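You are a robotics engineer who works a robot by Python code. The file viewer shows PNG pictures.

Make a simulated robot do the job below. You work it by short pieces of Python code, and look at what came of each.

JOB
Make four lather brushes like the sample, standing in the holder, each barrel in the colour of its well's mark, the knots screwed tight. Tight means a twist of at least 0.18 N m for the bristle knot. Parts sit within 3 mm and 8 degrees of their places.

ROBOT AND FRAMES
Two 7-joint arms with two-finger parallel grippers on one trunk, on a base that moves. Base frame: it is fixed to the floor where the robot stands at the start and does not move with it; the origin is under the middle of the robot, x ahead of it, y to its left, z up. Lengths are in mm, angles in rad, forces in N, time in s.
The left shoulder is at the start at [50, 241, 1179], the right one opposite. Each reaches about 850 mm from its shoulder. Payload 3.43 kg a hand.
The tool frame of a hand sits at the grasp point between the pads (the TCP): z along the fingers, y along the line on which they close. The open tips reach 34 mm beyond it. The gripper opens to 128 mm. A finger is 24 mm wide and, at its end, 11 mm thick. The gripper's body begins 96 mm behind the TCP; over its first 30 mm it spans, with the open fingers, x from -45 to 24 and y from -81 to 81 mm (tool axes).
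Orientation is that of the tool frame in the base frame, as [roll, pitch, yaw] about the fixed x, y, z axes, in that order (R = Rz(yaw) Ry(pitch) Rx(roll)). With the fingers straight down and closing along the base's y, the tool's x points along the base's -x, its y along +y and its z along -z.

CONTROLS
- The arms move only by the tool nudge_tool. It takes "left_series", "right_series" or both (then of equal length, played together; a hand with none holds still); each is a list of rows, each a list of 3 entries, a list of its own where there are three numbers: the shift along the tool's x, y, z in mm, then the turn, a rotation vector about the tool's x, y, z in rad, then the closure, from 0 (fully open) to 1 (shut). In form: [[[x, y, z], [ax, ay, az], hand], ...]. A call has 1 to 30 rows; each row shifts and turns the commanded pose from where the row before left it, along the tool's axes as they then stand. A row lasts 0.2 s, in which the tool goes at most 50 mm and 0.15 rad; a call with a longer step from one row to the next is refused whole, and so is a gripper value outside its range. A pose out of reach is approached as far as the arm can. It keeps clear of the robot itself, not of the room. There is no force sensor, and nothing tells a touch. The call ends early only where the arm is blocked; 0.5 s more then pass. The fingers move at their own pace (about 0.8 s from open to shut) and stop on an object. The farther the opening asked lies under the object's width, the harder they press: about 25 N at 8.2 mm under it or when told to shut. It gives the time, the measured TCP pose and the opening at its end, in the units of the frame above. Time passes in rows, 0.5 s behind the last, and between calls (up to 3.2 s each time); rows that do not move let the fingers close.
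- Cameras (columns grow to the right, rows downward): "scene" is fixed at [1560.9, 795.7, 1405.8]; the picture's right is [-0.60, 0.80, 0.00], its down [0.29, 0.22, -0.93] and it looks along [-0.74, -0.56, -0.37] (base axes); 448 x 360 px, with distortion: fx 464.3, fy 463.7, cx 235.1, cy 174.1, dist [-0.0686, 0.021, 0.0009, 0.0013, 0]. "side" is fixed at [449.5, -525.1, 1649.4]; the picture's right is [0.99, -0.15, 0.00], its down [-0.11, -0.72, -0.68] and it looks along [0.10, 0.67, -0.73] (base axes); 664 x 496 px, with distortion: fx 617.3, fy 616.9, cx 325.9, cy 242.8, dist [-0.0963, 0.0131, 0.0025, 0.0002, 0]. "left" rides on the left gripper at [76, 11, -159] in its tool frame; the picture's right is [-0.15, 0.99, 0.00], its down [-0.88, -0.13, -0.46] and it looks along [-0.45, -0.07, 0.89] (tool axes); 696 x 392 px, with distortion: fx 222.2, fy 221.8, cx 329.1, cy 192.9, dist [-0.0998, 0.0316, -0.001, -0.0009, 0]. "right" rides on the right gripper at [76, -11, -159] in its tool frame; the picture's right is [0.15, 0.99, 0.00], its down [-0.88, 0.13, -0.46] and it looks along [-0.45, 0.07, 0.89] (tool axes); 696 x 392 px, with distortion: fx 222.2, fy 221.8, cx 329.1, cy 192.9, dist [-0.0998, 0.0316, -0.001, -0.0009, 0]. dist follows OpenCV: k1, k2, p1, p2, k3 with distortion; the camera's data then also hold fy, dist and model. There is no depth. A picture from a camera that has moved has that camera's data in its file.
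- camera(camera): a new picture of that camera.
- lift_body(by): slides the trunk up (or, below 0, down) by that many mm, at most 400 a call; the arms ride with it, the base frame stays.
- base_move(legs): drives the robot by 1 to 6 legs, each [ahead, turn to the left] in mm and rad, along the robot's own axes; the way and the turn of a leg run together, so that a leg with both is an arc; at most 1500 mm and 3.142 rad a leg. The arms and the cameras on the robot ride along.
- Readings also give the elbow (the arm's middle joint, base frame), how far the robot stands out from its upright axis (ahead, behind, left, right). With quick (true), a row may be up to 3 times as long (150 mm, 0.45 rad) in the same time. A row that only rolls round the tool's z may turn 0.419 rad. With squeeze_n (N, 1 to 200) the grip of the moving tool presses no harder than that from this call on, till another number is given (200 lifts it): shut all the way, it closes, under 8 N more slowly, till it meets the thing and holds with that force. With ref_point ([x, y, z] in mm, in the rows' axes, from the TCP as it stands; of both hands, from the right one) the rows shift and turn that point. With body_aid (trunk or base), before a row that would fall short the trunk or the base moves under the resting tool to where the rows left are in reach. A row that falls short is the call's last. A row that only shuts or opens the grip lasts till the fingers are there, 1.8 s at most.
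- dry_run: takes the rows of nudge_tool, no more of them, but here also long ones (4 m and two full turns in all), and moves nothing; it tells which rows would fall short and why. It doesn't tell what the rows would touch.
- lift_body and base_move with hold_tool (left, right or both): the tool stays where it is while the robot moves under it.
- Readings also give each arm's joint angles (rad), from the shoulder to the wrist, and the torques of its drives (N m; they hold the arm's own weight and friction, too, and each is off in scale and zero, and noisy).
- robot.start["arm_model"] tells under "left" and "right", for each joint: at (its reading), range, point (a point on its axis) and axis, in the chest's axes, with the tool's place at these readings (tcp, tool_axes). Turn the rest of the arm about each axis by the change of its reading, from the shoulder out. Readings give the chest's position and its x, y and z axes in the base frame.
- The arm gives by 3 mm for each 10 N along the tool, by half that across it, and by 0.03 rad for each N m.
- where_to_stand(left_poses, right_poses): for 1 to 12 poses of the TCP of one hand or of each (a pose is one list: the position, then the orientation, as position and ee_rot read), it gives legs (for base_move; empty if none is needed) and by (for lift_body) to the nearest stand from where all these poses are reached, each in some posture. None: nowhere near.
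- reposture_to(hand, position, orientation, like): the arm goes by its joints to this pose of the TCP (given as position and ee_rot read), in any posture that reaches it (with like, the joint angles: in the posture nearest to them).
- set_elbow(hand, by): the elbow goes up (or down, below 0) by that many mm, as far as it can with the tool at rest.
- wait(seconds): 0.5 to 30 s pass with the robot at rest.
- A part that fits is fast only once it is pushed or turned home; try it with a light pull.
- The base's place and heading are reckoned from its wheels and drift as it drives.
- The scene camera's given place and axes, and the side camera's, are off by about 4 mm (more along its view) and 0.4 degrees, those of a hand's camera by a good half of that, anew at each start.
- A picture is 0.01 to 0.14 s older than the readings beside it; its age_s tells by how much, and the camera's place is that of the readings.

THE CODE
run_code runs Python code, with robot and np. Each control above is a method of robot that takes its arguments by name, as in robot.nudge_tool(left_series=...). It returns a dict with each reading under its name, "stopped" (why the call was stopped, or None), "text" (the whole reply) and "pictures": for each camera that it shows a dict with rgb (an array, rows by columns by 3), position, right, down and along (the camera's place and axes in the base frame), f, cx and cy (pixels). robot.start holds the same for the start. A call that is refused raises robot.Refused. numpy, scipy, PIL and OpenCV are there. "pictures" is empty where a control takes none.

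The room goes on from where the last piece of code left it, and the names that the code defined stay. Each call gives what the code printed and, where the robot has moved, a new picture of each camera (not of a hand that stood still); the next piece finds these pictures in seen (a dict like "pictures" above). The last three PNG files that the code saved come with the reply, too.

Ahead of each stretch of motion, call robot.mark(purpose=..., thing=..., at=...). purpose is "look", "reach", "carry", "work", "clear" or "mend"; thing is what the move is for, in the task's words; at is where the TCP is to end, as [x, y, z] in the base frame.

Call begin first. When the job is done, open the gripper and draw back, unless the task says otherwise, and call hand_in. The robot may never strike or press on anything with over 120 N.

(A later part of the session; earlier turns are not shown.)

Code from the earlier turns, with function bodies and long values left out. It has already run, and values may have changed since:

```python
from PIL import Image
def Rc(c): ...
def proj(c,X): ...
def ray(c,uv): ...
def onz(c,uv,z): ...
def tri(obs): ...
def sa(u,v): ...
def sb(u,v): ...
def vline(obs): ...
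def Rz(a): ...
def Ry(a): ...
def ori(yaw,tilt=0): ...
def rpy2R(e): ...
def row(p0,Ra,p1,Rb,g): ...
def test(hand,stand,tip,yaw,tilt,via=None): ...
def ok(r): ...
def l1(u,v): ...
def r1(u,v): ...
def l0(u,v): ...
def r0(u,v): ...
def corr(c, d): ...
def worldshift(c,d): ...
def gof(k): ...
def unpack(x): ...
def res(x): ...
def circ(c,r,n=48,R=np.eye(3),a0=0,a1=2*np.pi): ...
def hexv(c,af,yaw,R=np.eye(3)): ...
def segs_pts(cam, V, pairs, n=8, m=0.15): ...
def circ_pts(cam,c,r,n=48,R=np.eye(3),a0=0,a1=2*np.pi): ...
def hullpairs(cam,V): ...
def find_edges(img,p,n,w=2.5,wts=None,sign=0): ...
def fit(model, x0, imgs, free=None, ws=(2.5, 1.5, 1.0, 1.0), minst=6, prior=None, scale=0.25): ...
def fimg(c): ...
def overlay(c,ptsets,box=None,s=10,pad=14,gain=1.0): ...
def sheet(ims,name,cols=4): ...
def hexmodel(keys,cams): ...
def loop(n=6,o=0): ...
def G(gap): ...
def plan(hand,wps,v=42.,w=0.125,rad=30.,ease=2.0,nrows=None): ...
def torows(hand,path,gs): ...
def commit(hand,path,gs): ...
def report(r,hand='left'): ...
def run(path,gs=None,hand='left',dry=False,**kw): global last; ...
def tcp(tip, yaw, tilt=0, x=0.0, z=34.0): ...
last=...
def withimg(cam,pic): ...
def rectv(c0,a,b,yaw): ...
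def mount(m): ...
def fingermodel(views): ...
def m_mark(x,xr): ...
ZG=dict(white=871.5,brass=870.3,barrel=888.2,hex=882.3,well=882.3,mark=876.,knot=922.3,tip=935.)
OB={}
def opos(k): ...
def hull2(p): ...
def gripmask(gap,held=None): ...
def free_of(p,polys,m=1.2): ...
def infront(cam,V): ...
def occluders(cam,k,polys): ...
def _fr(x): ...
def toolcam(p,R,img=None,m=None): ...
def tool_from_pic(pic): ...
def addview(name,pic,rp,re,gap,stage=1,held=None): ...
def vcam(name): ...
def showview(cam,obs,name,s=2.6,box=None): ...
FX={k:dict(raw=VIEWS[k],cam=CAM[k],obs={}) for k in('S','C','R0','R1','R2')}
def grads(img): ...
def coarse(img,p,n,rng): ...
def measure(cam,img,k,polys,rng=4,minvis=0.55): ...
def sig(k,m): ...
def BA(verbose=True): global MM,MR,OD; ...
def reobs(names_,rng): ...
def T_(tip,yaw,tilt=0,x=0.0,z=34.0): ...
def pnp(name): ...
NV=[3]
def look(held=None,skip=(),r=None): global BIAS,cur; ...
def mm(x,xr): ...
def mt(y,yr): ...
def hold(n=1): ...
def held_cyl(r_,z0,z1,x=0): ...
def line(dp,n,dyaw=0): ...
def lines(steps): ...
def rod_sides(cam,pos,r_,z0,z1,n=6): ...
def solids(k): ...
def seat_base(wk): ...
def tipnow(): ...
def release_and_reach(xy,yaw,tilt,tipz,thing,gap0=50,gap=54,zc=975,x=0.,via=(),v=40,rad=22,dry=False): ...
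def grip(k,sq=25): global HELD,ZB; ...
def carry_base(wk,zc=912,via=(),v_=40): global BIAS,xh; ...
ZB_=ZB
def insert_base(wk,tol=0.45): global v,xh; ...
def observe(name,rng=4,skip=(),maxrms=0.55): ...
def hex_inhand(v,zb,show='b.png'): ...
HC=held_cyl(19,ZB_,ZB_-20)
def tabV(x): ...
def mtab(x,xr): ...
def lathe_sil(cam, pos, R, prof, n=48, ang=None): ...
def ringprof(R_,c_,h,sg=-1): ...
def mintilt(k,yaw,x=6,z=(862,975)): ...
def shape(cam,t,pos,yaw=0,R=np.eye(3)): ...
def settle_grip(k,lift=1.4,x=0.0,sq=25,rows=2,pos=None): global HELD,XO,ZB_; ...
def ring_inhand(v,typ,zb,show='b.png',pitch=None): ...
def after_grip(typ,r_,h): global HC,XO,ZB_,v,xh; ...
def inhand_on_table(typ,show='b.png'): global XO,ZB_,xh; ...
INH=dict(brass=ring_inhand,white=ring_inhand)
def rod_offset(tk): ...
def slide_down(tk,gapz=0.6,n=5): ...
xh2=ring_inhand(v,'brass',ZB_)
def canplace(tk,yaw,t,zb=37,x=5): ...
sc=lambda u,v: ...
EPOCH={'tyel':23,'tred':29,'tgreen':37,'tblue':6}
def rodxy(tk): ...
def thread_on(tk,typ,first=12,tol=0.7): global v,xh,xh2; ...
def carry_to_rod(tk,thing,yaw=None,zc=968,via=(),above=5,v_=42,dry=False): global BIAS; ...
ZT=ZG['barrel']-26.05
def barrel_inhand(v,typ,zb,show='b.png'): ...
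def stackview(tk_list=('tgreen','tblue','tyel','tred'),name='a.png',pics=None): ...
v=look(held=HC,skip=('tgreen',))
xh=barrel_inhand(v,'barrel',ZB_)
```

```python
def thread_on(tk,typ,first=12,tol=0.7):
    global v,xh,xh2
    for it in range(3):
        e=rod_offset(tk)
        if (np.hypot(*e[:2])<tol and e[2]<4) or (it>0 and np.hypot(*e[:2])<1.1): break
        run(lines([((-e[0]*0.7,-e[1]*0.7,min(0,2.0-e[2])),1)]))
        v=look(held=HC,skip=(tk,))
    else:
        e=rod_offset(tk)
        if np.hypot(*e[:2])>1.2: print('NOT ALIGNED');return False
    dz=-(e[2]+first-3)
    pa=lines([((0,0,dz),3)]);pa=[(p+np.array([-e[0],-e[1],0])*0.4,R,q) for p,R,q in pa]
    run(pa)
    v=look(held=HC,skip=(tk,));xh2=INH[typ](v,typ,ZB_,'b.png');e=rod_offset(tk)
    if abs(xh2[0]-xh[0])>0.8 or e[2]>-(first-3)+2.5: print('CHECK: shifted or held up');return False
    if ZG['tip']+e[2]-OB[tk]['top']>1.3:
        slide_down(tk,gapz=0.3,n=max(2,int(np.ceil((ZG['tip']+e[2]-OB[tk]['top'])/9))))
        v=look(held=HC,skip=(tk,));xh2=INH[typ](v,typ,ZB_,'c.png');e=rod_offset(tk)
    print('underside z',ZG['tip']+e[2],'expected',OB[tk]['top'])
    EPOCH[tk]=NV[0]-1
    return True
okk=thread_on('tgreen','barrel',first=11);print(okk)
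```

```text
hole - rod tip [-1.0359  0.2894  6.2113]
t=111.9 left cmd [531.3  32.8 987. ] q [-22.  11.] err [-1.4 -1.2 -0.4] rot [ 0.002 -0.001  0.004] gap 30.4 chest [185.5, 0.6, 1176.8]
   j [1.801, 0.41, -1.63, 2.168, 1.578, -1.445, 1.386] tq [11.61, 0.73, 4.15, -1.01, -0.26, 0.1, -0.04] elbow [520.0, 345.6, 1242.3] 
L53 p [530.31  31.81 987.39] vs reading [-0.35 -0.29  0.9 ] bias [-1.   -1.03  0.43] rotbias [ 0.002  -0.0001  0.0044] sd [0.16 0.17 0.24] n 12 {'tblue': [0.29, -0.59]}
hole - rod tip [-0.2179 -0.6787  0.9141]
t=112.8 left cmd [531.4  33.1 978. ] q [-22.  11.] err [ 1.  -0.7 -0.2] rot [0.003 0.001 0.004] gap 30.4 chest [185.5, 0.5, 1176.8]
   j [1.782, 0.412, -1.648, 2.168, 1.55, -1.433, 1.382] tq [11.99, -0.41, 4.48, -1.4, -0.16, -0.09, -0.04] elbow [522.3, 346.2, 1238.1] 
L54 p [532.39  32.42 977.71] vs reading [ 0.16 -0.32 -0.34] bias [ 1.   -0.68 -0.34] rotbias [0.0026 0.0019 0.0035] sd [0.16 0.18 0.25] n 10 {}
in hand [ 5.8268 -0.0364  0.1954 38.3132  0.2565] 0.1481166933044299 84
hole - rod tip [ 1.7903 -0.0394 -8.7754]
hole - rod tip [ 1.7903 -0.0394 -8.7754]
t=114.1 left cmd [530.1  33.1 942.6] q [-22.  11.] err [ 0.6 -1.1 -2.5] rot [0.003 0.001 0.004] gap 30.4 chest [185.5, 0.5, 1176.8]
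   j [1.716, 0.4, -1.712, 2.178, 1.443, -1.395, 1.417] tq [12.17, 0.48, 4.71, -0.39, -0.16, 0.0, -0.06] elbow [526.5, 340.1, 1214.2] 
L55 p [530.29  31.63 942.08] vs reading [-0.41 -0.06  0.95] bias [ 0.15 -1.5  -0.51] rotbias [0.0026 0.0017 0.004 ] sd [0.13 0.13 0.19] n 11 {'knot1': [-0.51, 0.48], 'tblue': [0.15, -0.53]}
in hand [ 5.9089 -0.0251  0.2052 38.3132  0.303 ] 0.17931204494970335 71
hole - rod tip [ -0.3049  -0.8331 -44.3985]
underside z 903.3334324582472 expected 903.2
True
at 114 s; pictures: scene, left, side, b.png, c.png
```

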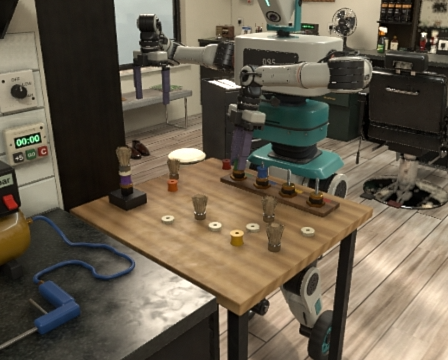

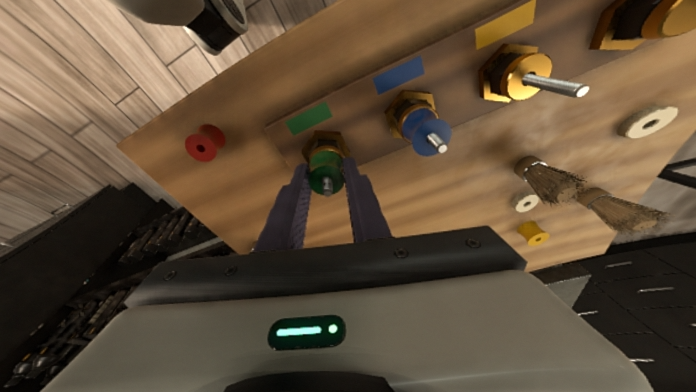

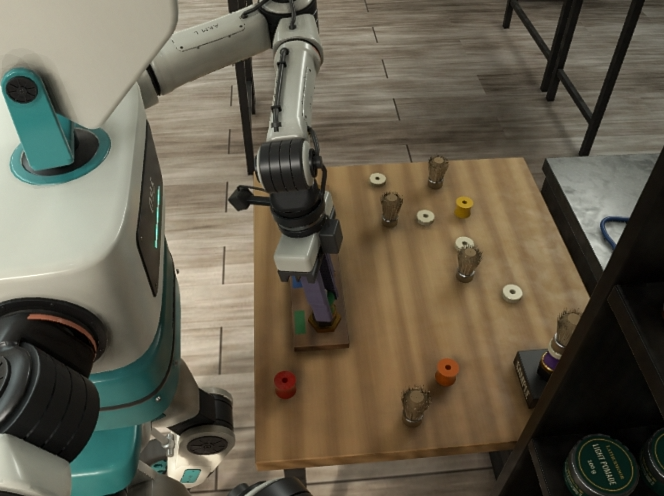

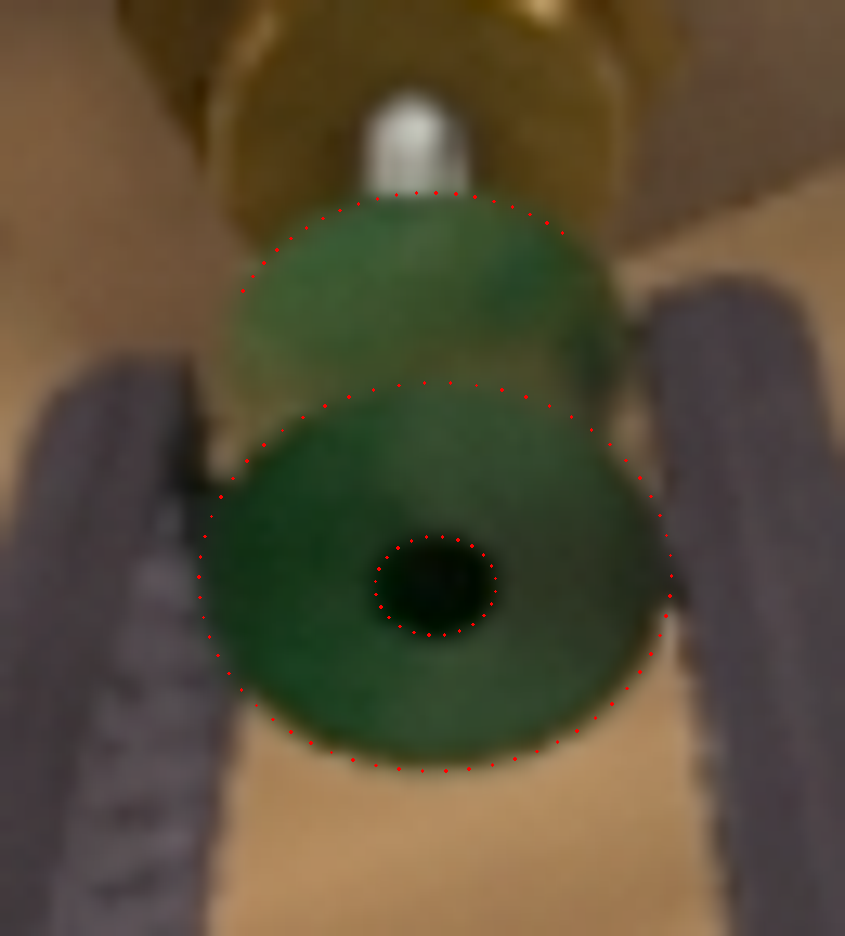

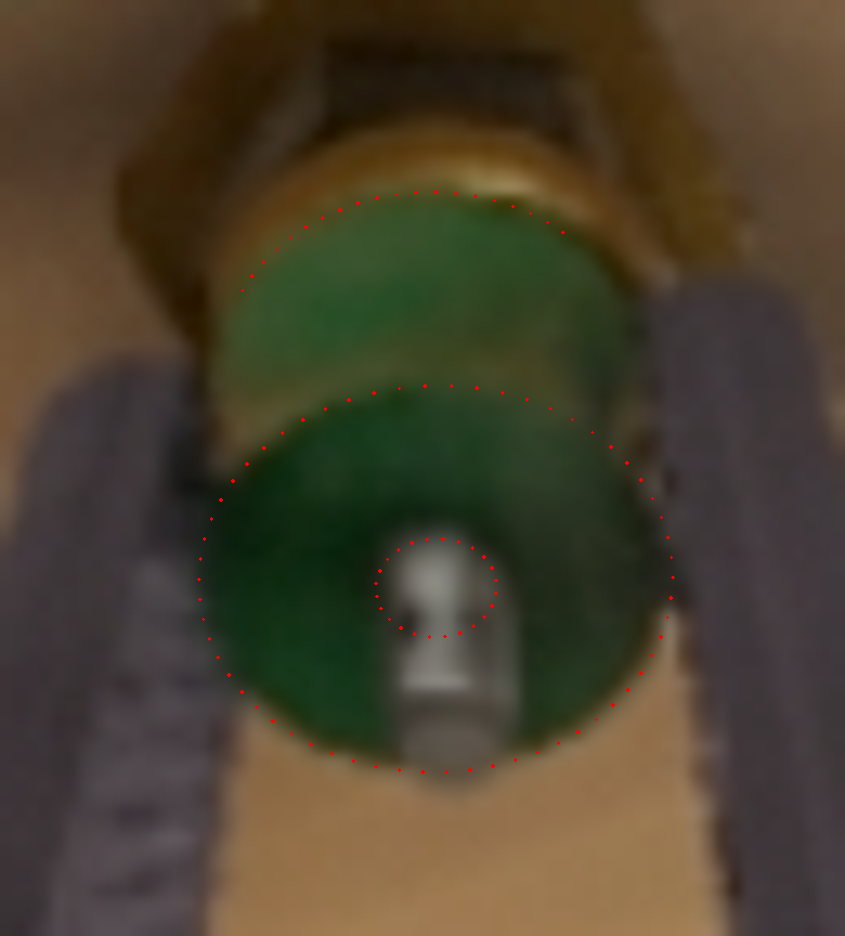

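```python
OB['tgreen']['top']=929.4
BIAS=np.array([0.,-1.2,0.3])
r=release_and_reach(OB['red']['xy'],-52,0,ZT+10,'red barrel',gap0=54,gap=54,x=0,zc=966)
v=look()
print(v['R'].T@(opos('red')-v['p']))
showview(vcam(cur),v['obs'],'a.png')
```

```text
t=114.8 left cmd [530.1  33.1 942.6] q [-22.  11.] err [ 0.6 -1.  -2. ] rot [0.003 0.001 0.004] gap 54.3 chest [185.5, 0.5, 1176.8]
   j [1.717, 0.4, -1.712, 2.178, 1.445, -1.396, 1.415] tq [11.82, -0.07, 4.5, -0.43, -0.16, 0.0, -0.02] elbow [526.5, 340.1, 1214.2] 
t=117.3 left cmd [459.6 -69.4 903.4] q [-52.   0.] err [-0.  -1.3  0.6] rot [-0.003  0.001 -0.001] gap 54.3 chest [185.3, 1.4, 1181.4]
   j [1.635, -0.028, -1.747, 1.906, 1.574, -1.379, 1.021] tq [12.19, 0.42, 5.08, 0.29, 0.0, 0.0, 0.05] elbow [544.7, 212.8, 1195.4] 
L56 p [459.44 -71.55 903.64] vs reading [-0.58 -0.11 -0.88] bias [-0.2  -2.14  0.29] rotbias [-0.0029  0.002  -0.0017] sd [0.17 0.13 0.29] n 4 {'tgreen': [-0.02, -0.78]}
[ 0.6413  0.7935 17.9363]
at 117 s; pictures: scene, left, side, a.png
```

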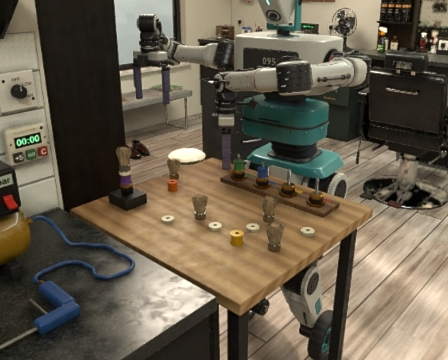

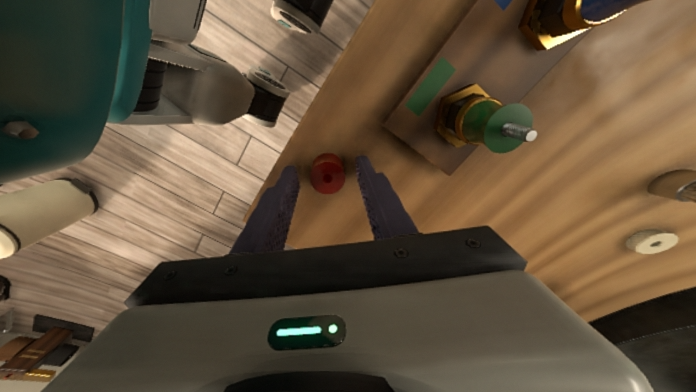

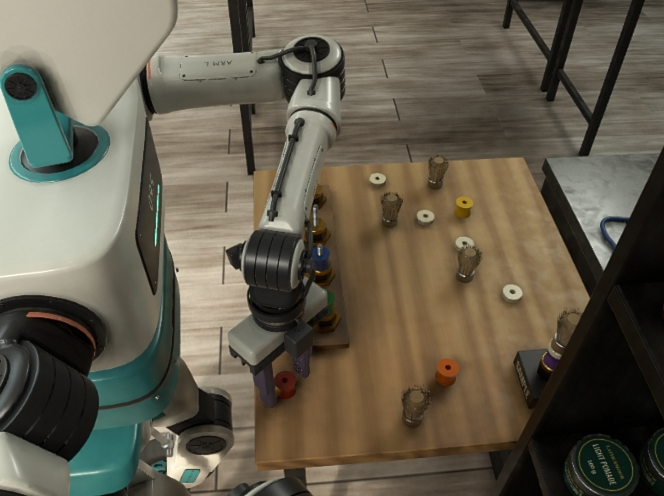

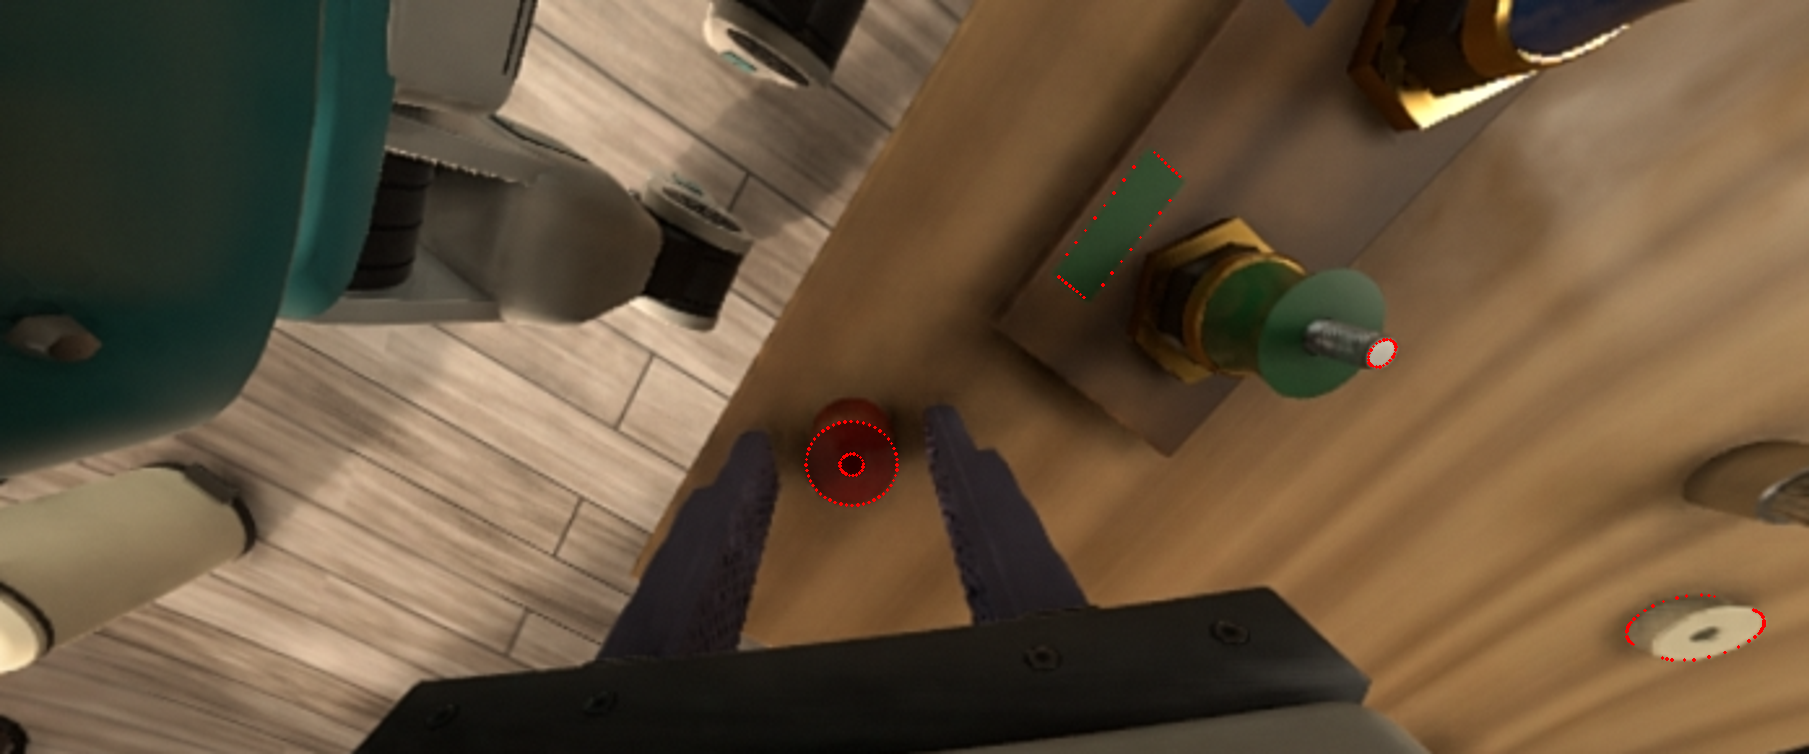

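```python
settle_grip('red',x=0,lift=2.0)
after_grip('barrel',15.3,26);inhand_on_table('barrel',None)
assert 27<last['left_finger_gap']<32
carry_to_rod('tred','red barrel onto the red brush',yaw=-10,zc=974)
v=look(held=HC,skip=('tred',))
xh=barrel_inhand(v,'barrel',ZB_);e=rod_offset('tred');print({k:np.round(rodxy(k)-OB['w'+k[1:]]['xy'],2) for k in EPOCH})
showview(vcam(cur),v['obs'],'a.png')
```

```text
settle [ 0.2636  1.0398 -7.9897]
t=118.7 left cmd [459.9 -68.4 895.4] q [-52.   0.] err [ 0.2 -1.4  0.6] rot [ 0.    -0.003 -0.001] gap 29.8 chest [185.4, 1.5, 1181.4]
   j [1.623, -0.03, -1.765, 1.902, 1.555, -1.37, 1.023] tq [11.37, 0.66, 5.15, 0.24, 0.06, 0.01, -0.04] elbow [543.8, 216.2, 1195.4] 
expected underside in tool [ 0.0021  0.0066 36.    ]
L57 p [460.76 -70.64 895.51] vs reading [-0.45 -0.9  -0.43] bias [ 0.86 -2.27  0.14] rotbias [ 0.0002 -0.0023 -0.0012] sd [0.26 0.18 0.39] n 3 {'tgreen': [0.03, -0.72]}
ZB 35.85327530580211 lowest corner above table 1.8389509702586793
in hand [ 1.0524 -0.0575  0.0188 35.8533  0.1329] 0.0958895657350074 82
in hand [ 1.0403 -0.0604  0.0184 35.852   0.1359] 0.10586421879596204 82
part in world [460.151  -69.8448 859.6524] [459.6366 -70.6078] ZB 35.85203628794074
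14 every row is in reach
t=121.9 left cmd [553.2 302.  988.3] q [-10.   0.] err [1.2 1.3 1.1] rot [ 0.006  0.002 -0.002] gap 29.8 chest [186.1, 0.3, 1177.2]
   j [1.742, 1.232, -1.593, 2.143, 1.689, -1.662, 0.74] tq [9.37, -0.99, 4.5, -0.45, -0.03, 0.06, -0.06] elbow [357.8, 527.1, 1197.3] 
L58 p [554.67 303.7  989.79] vs reading [0.03 0.61 0.07] bias [1.45 1.73 1.51] rotbias [ 0.0057  0.0012 -0.0021] sd [0.21 0.25 0.4 ] n 8 {'tyel': [-0.16, 1.12]}
in hand [ 0.9842 -0.0588  0.0157 35.852   0.1296] 0.1555626314974702 82
hole - rod tip [1.5547 2.3709 6.2132]
{'tyel': array([-0.17,  0.33]), 'tred': array([0.65, 0.14]), 'tgreen': array([ 0.15, -0.12]), 'tblue': array([0.41, 0.09])}
at 122 s; pictures: scene, left, side, b.png, a.png
```

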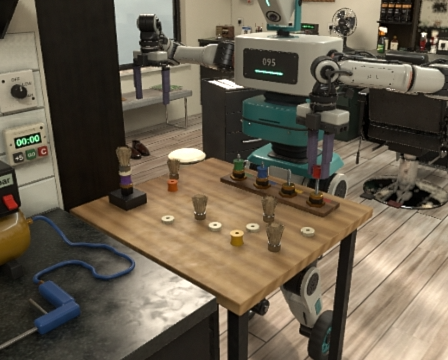

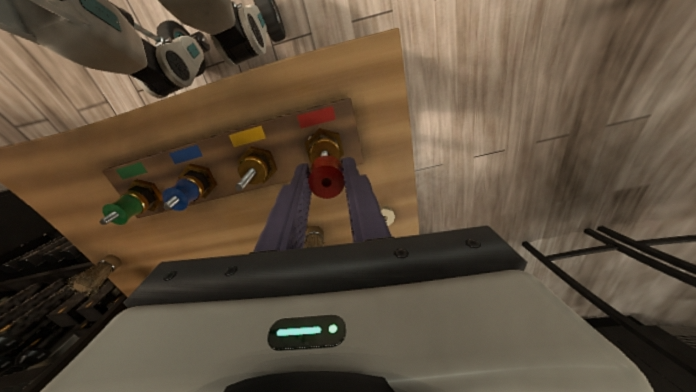

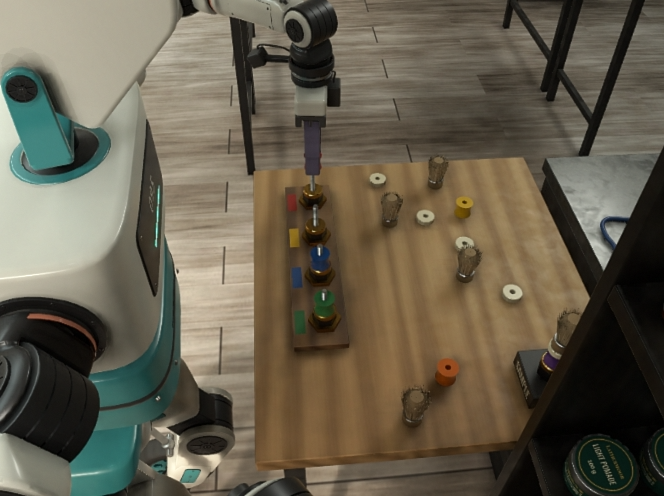

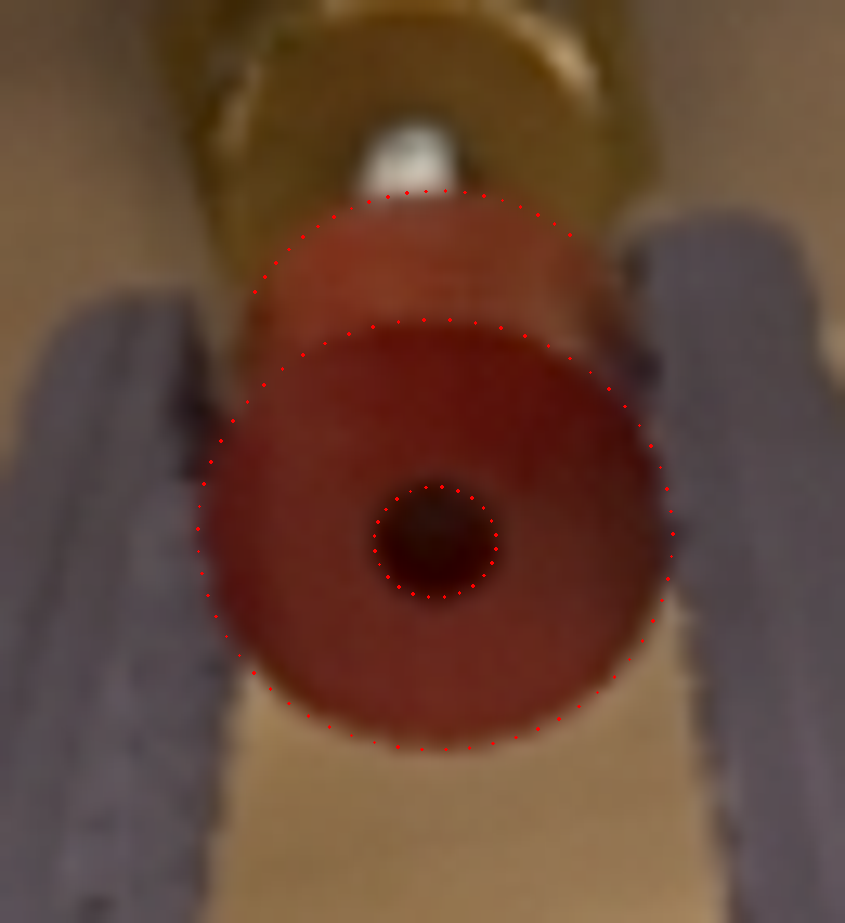

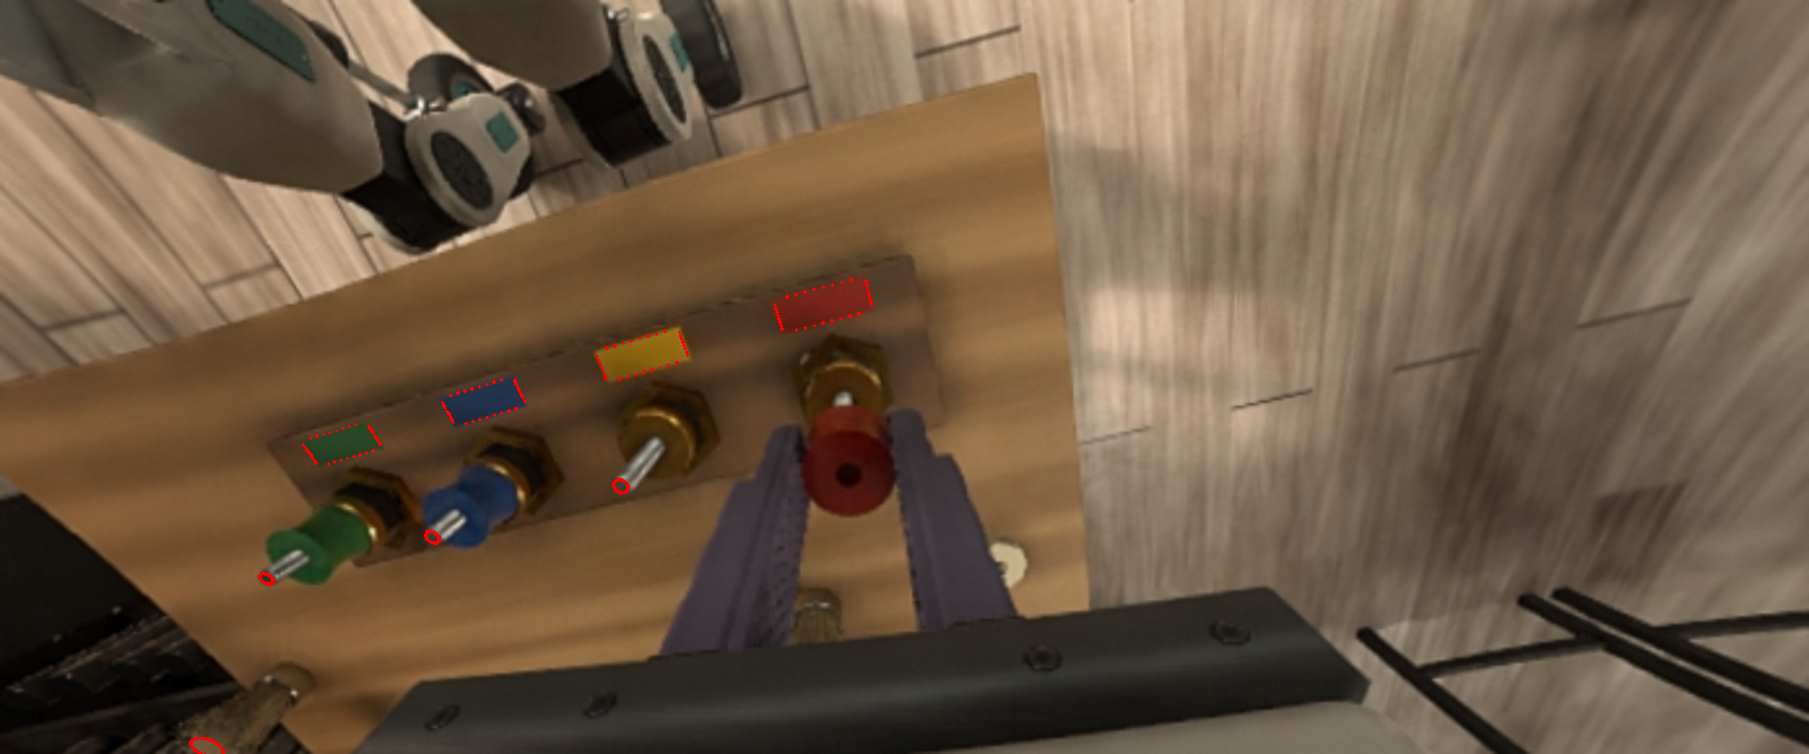

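```python
okk=thread_on('tred','barrel',first=11);print(okk)
```

```text
hole - rod tip [1.5547 2.3709 6.2132]
t=122.5 left cmd [552.1 300.3 984.1] q [-10.   0.] err [-0.5  0.8  1.7] rot [ 0.006  0.    -0.003] gap 29.8 chest [185.7, 0.5, 1175.9]
   j [1.782, 1.23, -1.651, 2.154, 1.689, -1.634, 0.747] tq [9.02, -1.5, 4.53, -0.55, 0.1, 0.01, -0.08] elbow [357.1, 525.1, 1202.1] 
L59 p [552.81 301.22 985.55] vs reading [ 0.49 -0.08  0.21] bias [0.68 0.91 1.48] rotbias [ 0.0067 -0.0013 -0.0022] sd [0.2  0.25 0.39] n 8 {'tblue': [-0.17, 0.56], 'tyel': [-1.28, 0.77]}
hole - rod tip [-0.2165 -0.0747  1.9707]
t=123.4 left cmd [552.2 300.3 974.1] q [-10.   0.] err [-0.4 -0.4  1. ] rot [ 0.006  0.002 -0.002] gap 29.8 chest [185.8, 0.5, 1175.9]
   j [1.759, 1.232, -1.662, 2.161, 1.669, -1.613, 0.752] tq [9.12, -1.49, 4.39, -0.04, 0.05, 0.09, 0.04] elbow [354.1, 526.2, 1195.9] 
L60 p [552.4  300.44 975.87] vs reading [0.26 0.42 0.08] bias [0.18 0.1  1.77] rotbias [ 0.0061  0.0001 -0.0026] sd [0.2  0.23 0.38] n 8 {'tyel': [-0.1, 0.83]}
in hand [ 1.1074 -0.0716  0.0203 35.852   0.1718] 0.13388355502377733 83
hole - rod tip [-0.6777 -0.8783 -7.7167]
hole - rod tip [-0.6777 -0.8783 -7.7167]
t=124.7 left cmd [552.7 301.  937.6] q [-10.   0.] err [-0.6  0.2  1.2] rot [ 0.004  0.002 -0.003] gap 29.8 chest [185.2, 0.2, 1176.0]
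   j [1.679, 1.234, -1.698, 2.161, 1.585, -1.534, 0.749] tq [8.08, -0.68, 3.72, -0.24, -0.43, 0.34, -0.01] elbow [358.2, 526.5, 1187.5] 
L61 p [553.14 300.27 939.72] vs reading [ 0.81 -0.2   0.07] bias [ 0.45 -0.68  2.13] rotbias [ 0.0037  0.001  -0.0033] sd [0.17 0.21 0.33] n 8 {'knot4': [-0.67, -1.14], 'tblue': [-0.06, -0.62], 'tyel': [-1.63, 0.39]}
in hand [ 1.8891 -0.1407  0.0516 35.852   0.3358] 0.21720228485073775 74
hole - rod tip [  0.0336  -1.1297 -43.8648]
underside z 903.8671480277413 expected 903.2
True
at 125 s; pictures: scene, left, side, b.png, c.png
```

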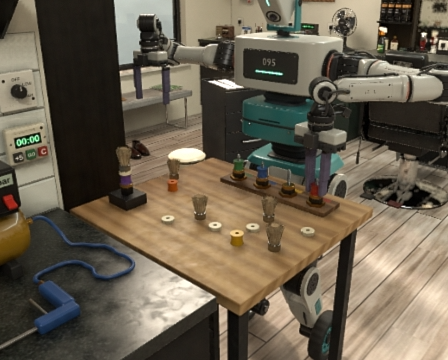

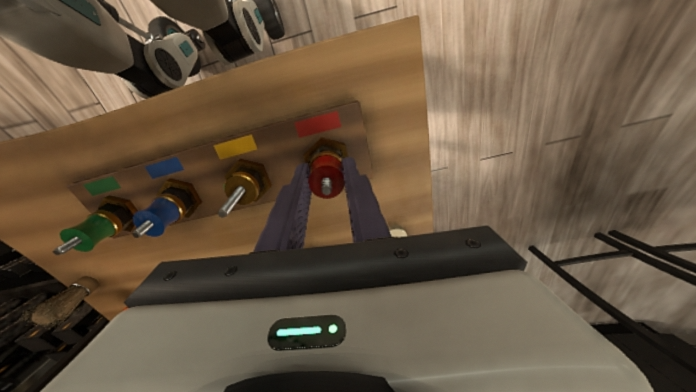

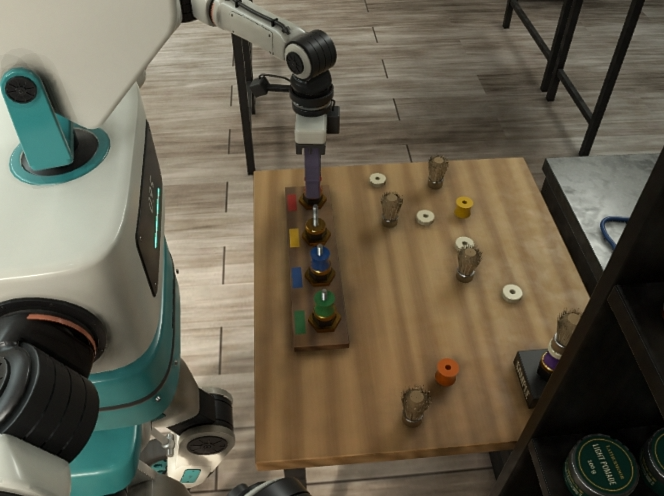

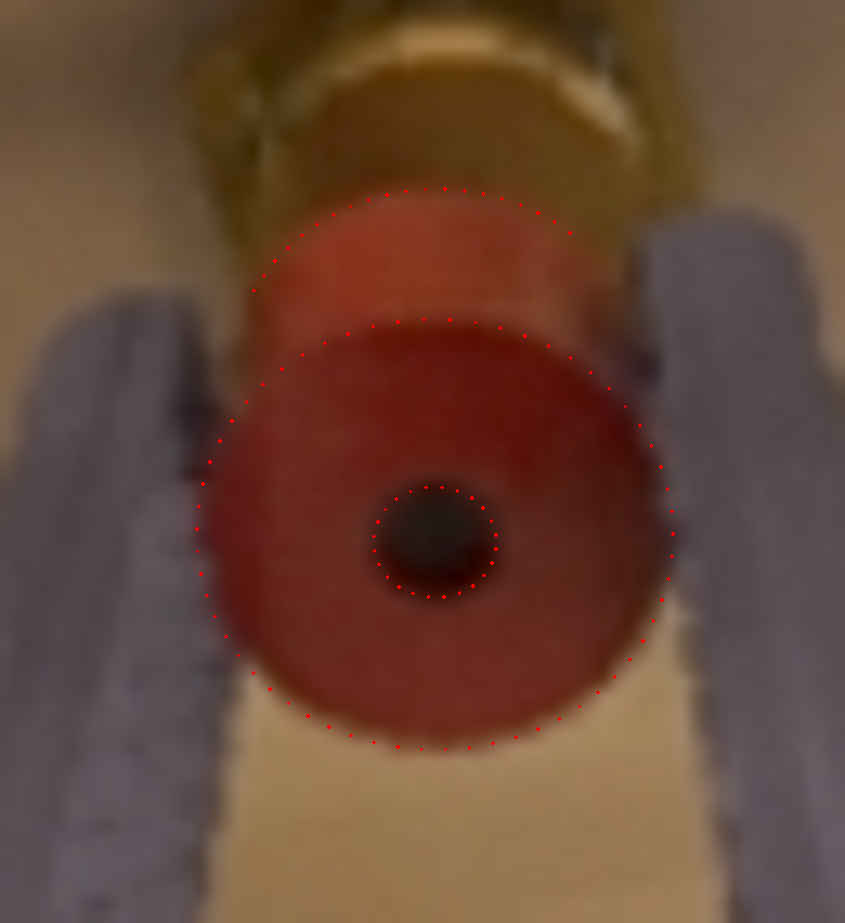

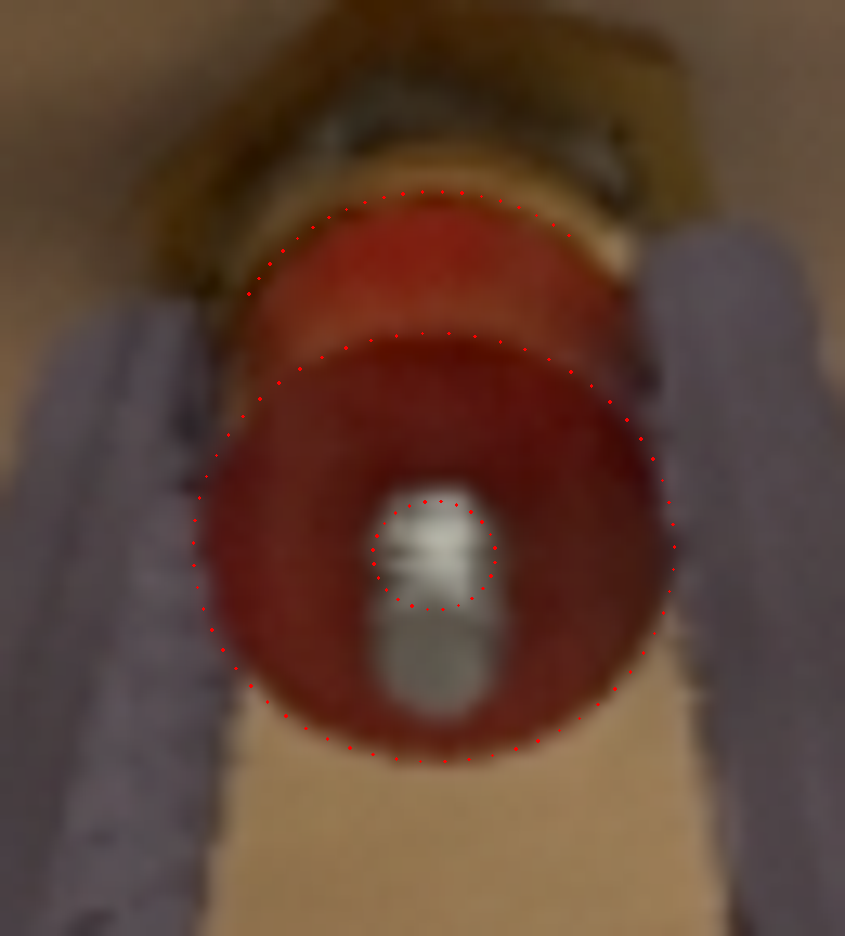

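```python
OB['tred']['top']=929.4
BIAS=np.array([0.,-0.5,0.3])
r=release_and_reach(OB['yellow']['xy'],-10,0,ZT+10,'yellow barrel',gap0=54,gap=54,x=0,zc=966)
v=look()
print(v['R'].T@(opos('yellow')-v['p']))
showview(vcam(cur),v['obs'],'a.png')
```

```text
t=125.5 left cmd [552.7 301.  937.6] q [-10.   0.] err [0.5 0.1 0.4] rot [ 0.004  0.002 -0.003] gap 53.7 chest [185.7, 0.4, 1175.9]
   j [1.676, 1.234, -1.7, 2.159, 1.581, -1.529, 0.747] tq [9.84, -1.14, 4.4, 0.17, -0.03, -0.09, 0.03] elbow [358.2, 526.5, 1187.5] 
t=128.5 left cmd [822.  244.4 903.4] q [-10.   0.] err [-0.6 -0.3  0.8] rot [ 0.004  0.002 -0.003] gap 53.7 chest [185.6, 1.0, 1180.6]
   j [1.513, 0.351, -1.616, 0.705, 1.583, -1.491, 0.18] tq [17.9, -0.16, 2.92, 0.35, -0.04, 0.02, 0.03] elbow [532.8, 329.1, 1165.5] 
L62 p [821.04 243.96 902.74] vs reading [-0.21  0.11 -0.38] bias [-0.99 -0.47 -0.61] rotbias [ 0.0036  0.0017 -0.0038] sd [0.16 0.17 0.35] n 5 {}
[-1.0148  0.09   17.036 ]
at 129 s; pictures: scene, left, side, a.png
```

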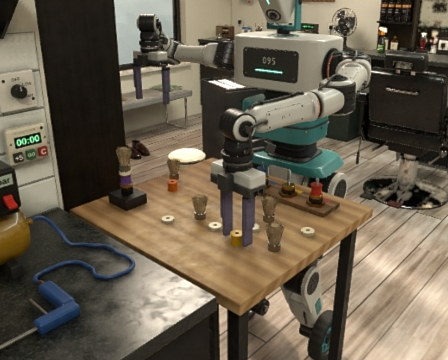

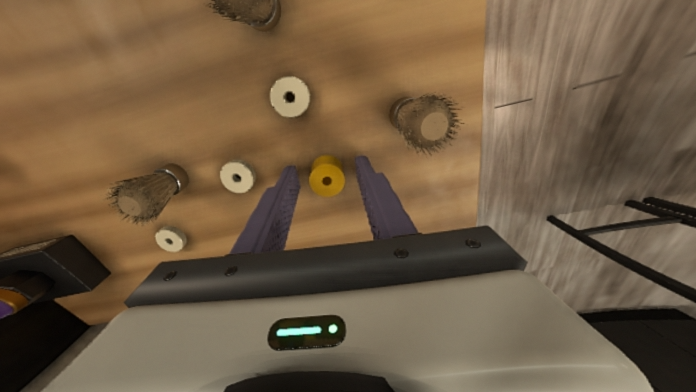

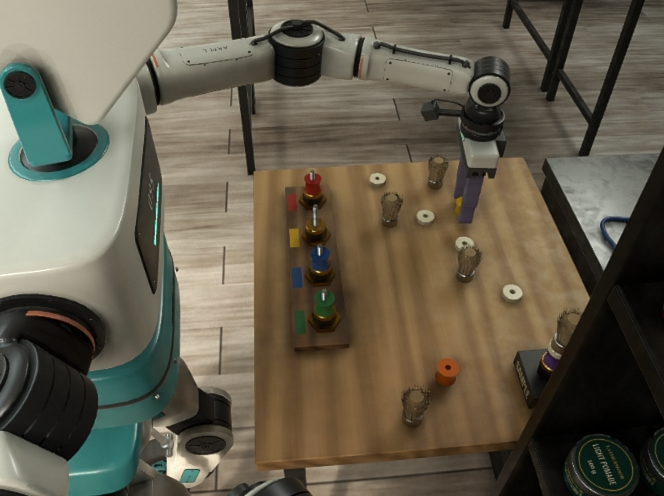

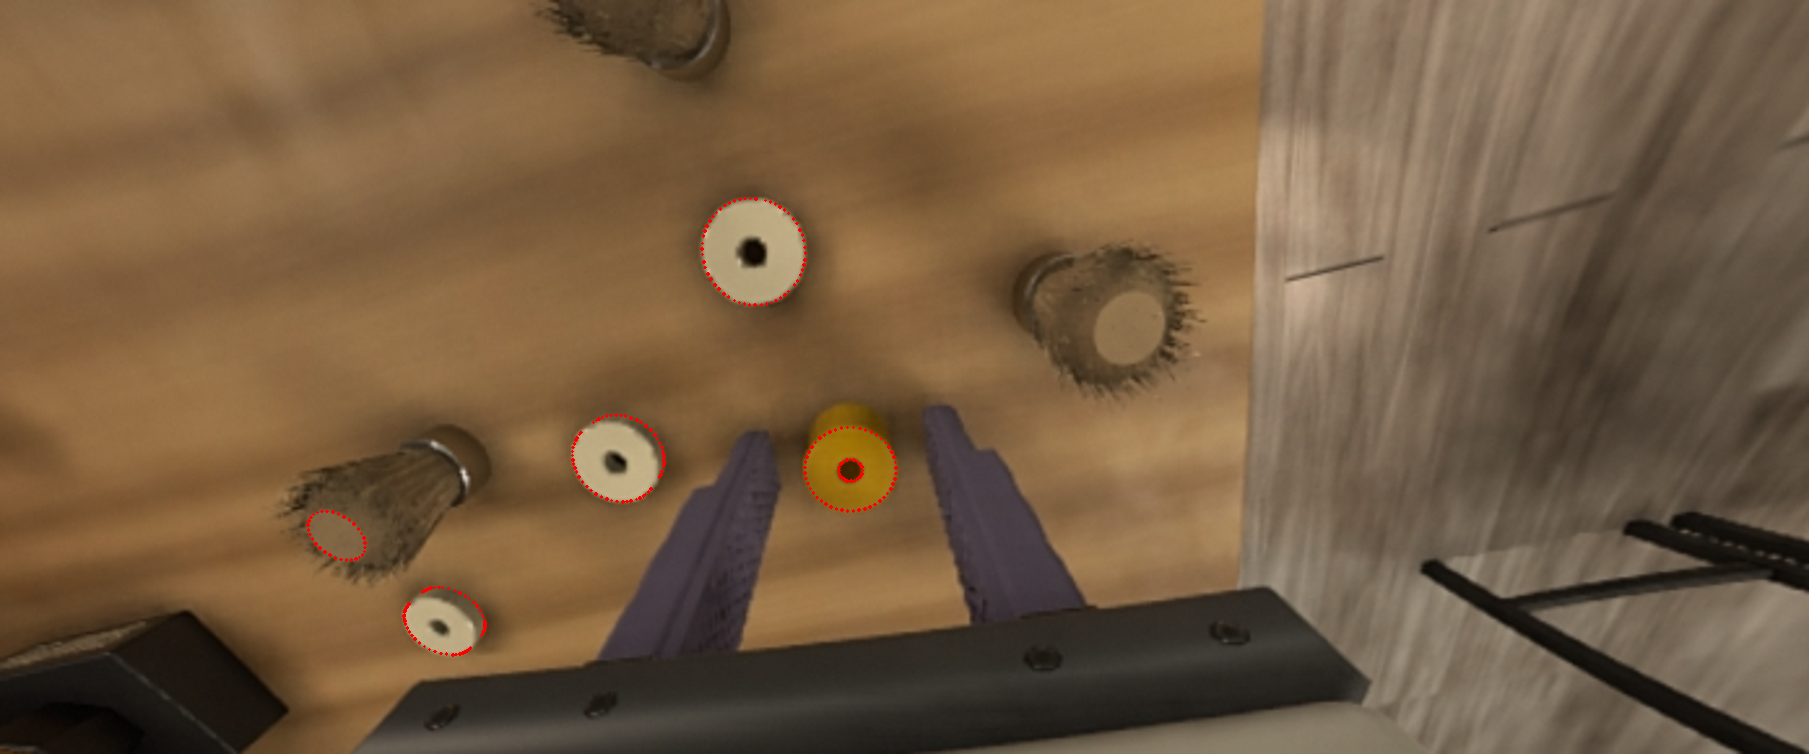

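```python
settle_grip('yellow',x=0,lift=2.0)
after_grip('barrel',15.3,26);inhand_on_table('barrel',None)
assert 27<last['left_finger_gap']<32
carry_to_rod('tyel','yellow barrel onto the yellow brush',yaw=-10,zc=968)
v=look(held=HC,skip=('tyel',))
x1=xh.copy();xh=barrel_inhand(v,'barrel',ZB_,'a.png');e=rod_offset('tyel');print({k:np.round(rodxy(k)-OB['w'+k[1:]]['xy'],2) for k in EPOCH})
assert abs(x1[0]-xh[0])<0.5 and np.hypot(*e[:2])<4
okk=thread_on('tyel','barrel',first=11);print(okk)
```

```text
settle [ 1.0441 -0.153  -7.0882]
t=130.2 left cmd [823.1 244.3 896.3] q [-10.   0.] err [-0.9 -0.2 -1.6] rot [ 0.004  0.002 -0.003] gap 29.5 chest [185.6, 0.9, 1180.6]
   j [1.499, 0.337, -1.614, 0.679, 1.578, -1.478, 0.168] tq [18.18, -0.29, 2.71, -0.1, -0.01, -0.07, -0.02] elbow [532.5, 324.5, 1159.5] 
expected underside in tool [-0.0047 -0.0065 36.    ]
L63 p [822.34 243.15 894.85] vs reading [ 0.05  0.05 -0.31] bias [-0.73 -1.13 -1.41] rotbias [ 0.003   0.0015 -0.0038] sd [0.18 0.24 0.43] n 4 {}
ZB 35.19871708062502 lowest corner above table 1.2224625341023057
in hand [ 0.4917  0.0177 -0.0004 35.1987  0.2043] 0.17443918088389782 80
in hand [ 0.4984  0.017  -0.0003 35.1997  0.1982] 0.16398719127197534 80
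part in world [821.8059 243.3639 859.6525] [822.0273 243.931 ] ZB 35.19971258959552
12 every row is in reach
t=132.9 left cmd [545.4 212.2 987.6] q [-10.   0.] err [-0.2 -0.   0.5] rot [ 0.004  0.004 -0.003] gap 29.5 chest [185.5, 0.7, 1179.0]
   j [1.751, 0.967, -1.609, 2.19, 1.719, -1.606, 1.047] tq [10.94, -1.3, 4.63, -0.46, 0.0, 0.07, 0.06] elbow [427.8, 483.4, 1212.7] 
L64 p [546.08 211.12 988.91] vs reading [ 0.9  -0.92  0.05] bias [ 0.71 -1.12  1.28] rotbias [ 0.0047  0.0035 -0.0033] sd [0.18 0.2  0.31] n 8 {'tblue': [-1.01, 0.06], 'tred': [0.52, -0.17]}
in hand [ 0.7912 -0.0074  0.0155 35.1997  0.2151] 0.14806254618656076 81
hole - rod tip [ 0.403  -0.4131  5.9841]
{'tyel': array([-0.17,  0.37]), 'tred': array([ 0.34, -0.11]), 'tgreen': array([ 0.15, -0.11]), 'tblue': array([0.4 , 0.19])}
hole - rod tip [ 0.403  -0.4131  5.9841]
t=133.4 left cmd [545.1 212.5 983.6] q [-10.   0.] err [-0.4 -1.4  1.3] rot [ 0.004  0.002 -0.003] gap 29.5 chest [185.3, 0.7, 1179.0]
   j [1.744, 0.969, -1.614, 2.194, 1.707, -1.599, 1.049] tq [10.67, -0.57, 4.28, -0.41, -0.05, 0.02, 0.0] elbow [425.6, 482.2, 1209.8] 
L65 p [545.95 210.75 985.  ] vs reading [ 0.56 -0.29 -0.11] bias [ 0.87 -1.78  1.35] rotbias [ 0.0045  0.0014 -0.0031] sd [0.17 0.2  0.3 ] n 9 {'tred': [0.51, -0.25]}
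hole - rod tip [ 0.3493 -0.788   2.0673]
t=134.3 left cmd [544.9 212.8 973.6] q [-10.   0.] err [-1.6 -1.2  0.7] rot [ 0.004  0.002 -0.003] gap 29.5 chest [185.3, 0.6, 1179.0]
   j [1.721, 0.972, -1.627, 2.201, 1.679, -1.581, 1.049] tq [10.82, -0.63, 4.31, -0.33, -0.05, 0.06, 0.03] elbow [424.2, 486.8, 1204.5] 
L66 p [545.39 211.24 974.58] vs reading [ 1.11 -0.31  0.57] bias [ 0.44 -1.61  1.  ] rotbias [ 0.004   0.0013 -0.0032] sd [0.17 0.2  0.29] n 9 {'myel': [-0.58, 0.23], 'tblue': [-1.05, 0.33], 'tgreen': [-0.23, 0.75], 'tred': [0.8, -0.23]}
in hand [ 0.7646 -0.0318  0.0153 35.1997  0.2472] 0.1465303821829551 81
hole - rod tip [-0.2139 -0.3136 -8.346 ]
hole - rod tip [-0.2139 -0.3136 -8.346 ]
t=135.6 left cmd [545.1 213.1 937.3] q [-10.   0.] err [ 0.8 -0.7  1.4] rot [ 0.004  0.002 -0.003] gap 29.5 chest [185.2, 0.6, 1179.0]
   j [1.642, 0.979, -1.669, 2.208, 1.581, -1.52, 1.051] tq [10.9, -1.1, 4.05, 0.03, 0.07, -0.13, 0.03] elbow [427.8, 484.9, 1193.7] 
L67 p [545.37 212.51 938.98] vs reading [ 0.09  0.22 -0.04] bias [ 0.27 -0.56  1.69] rotbias [ 0.0041  0.002  -0.0037] sd [0.15 0.18 0.26] n 7 {'tblue': [-0.08, -0.53], 'tred': [0.88, -0.33]}
in hand [ 0.5417 -0.0817  0.0094 35.1997  0.1838] 0.14799126246711244 71
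hole - rod tip [ -0.2579   0.9609 -43.9451]
underside z 903.7868404286988 expected 902.8
True
at 136 s; pictures: scene, left, side, a.png, b.png, c.png
```

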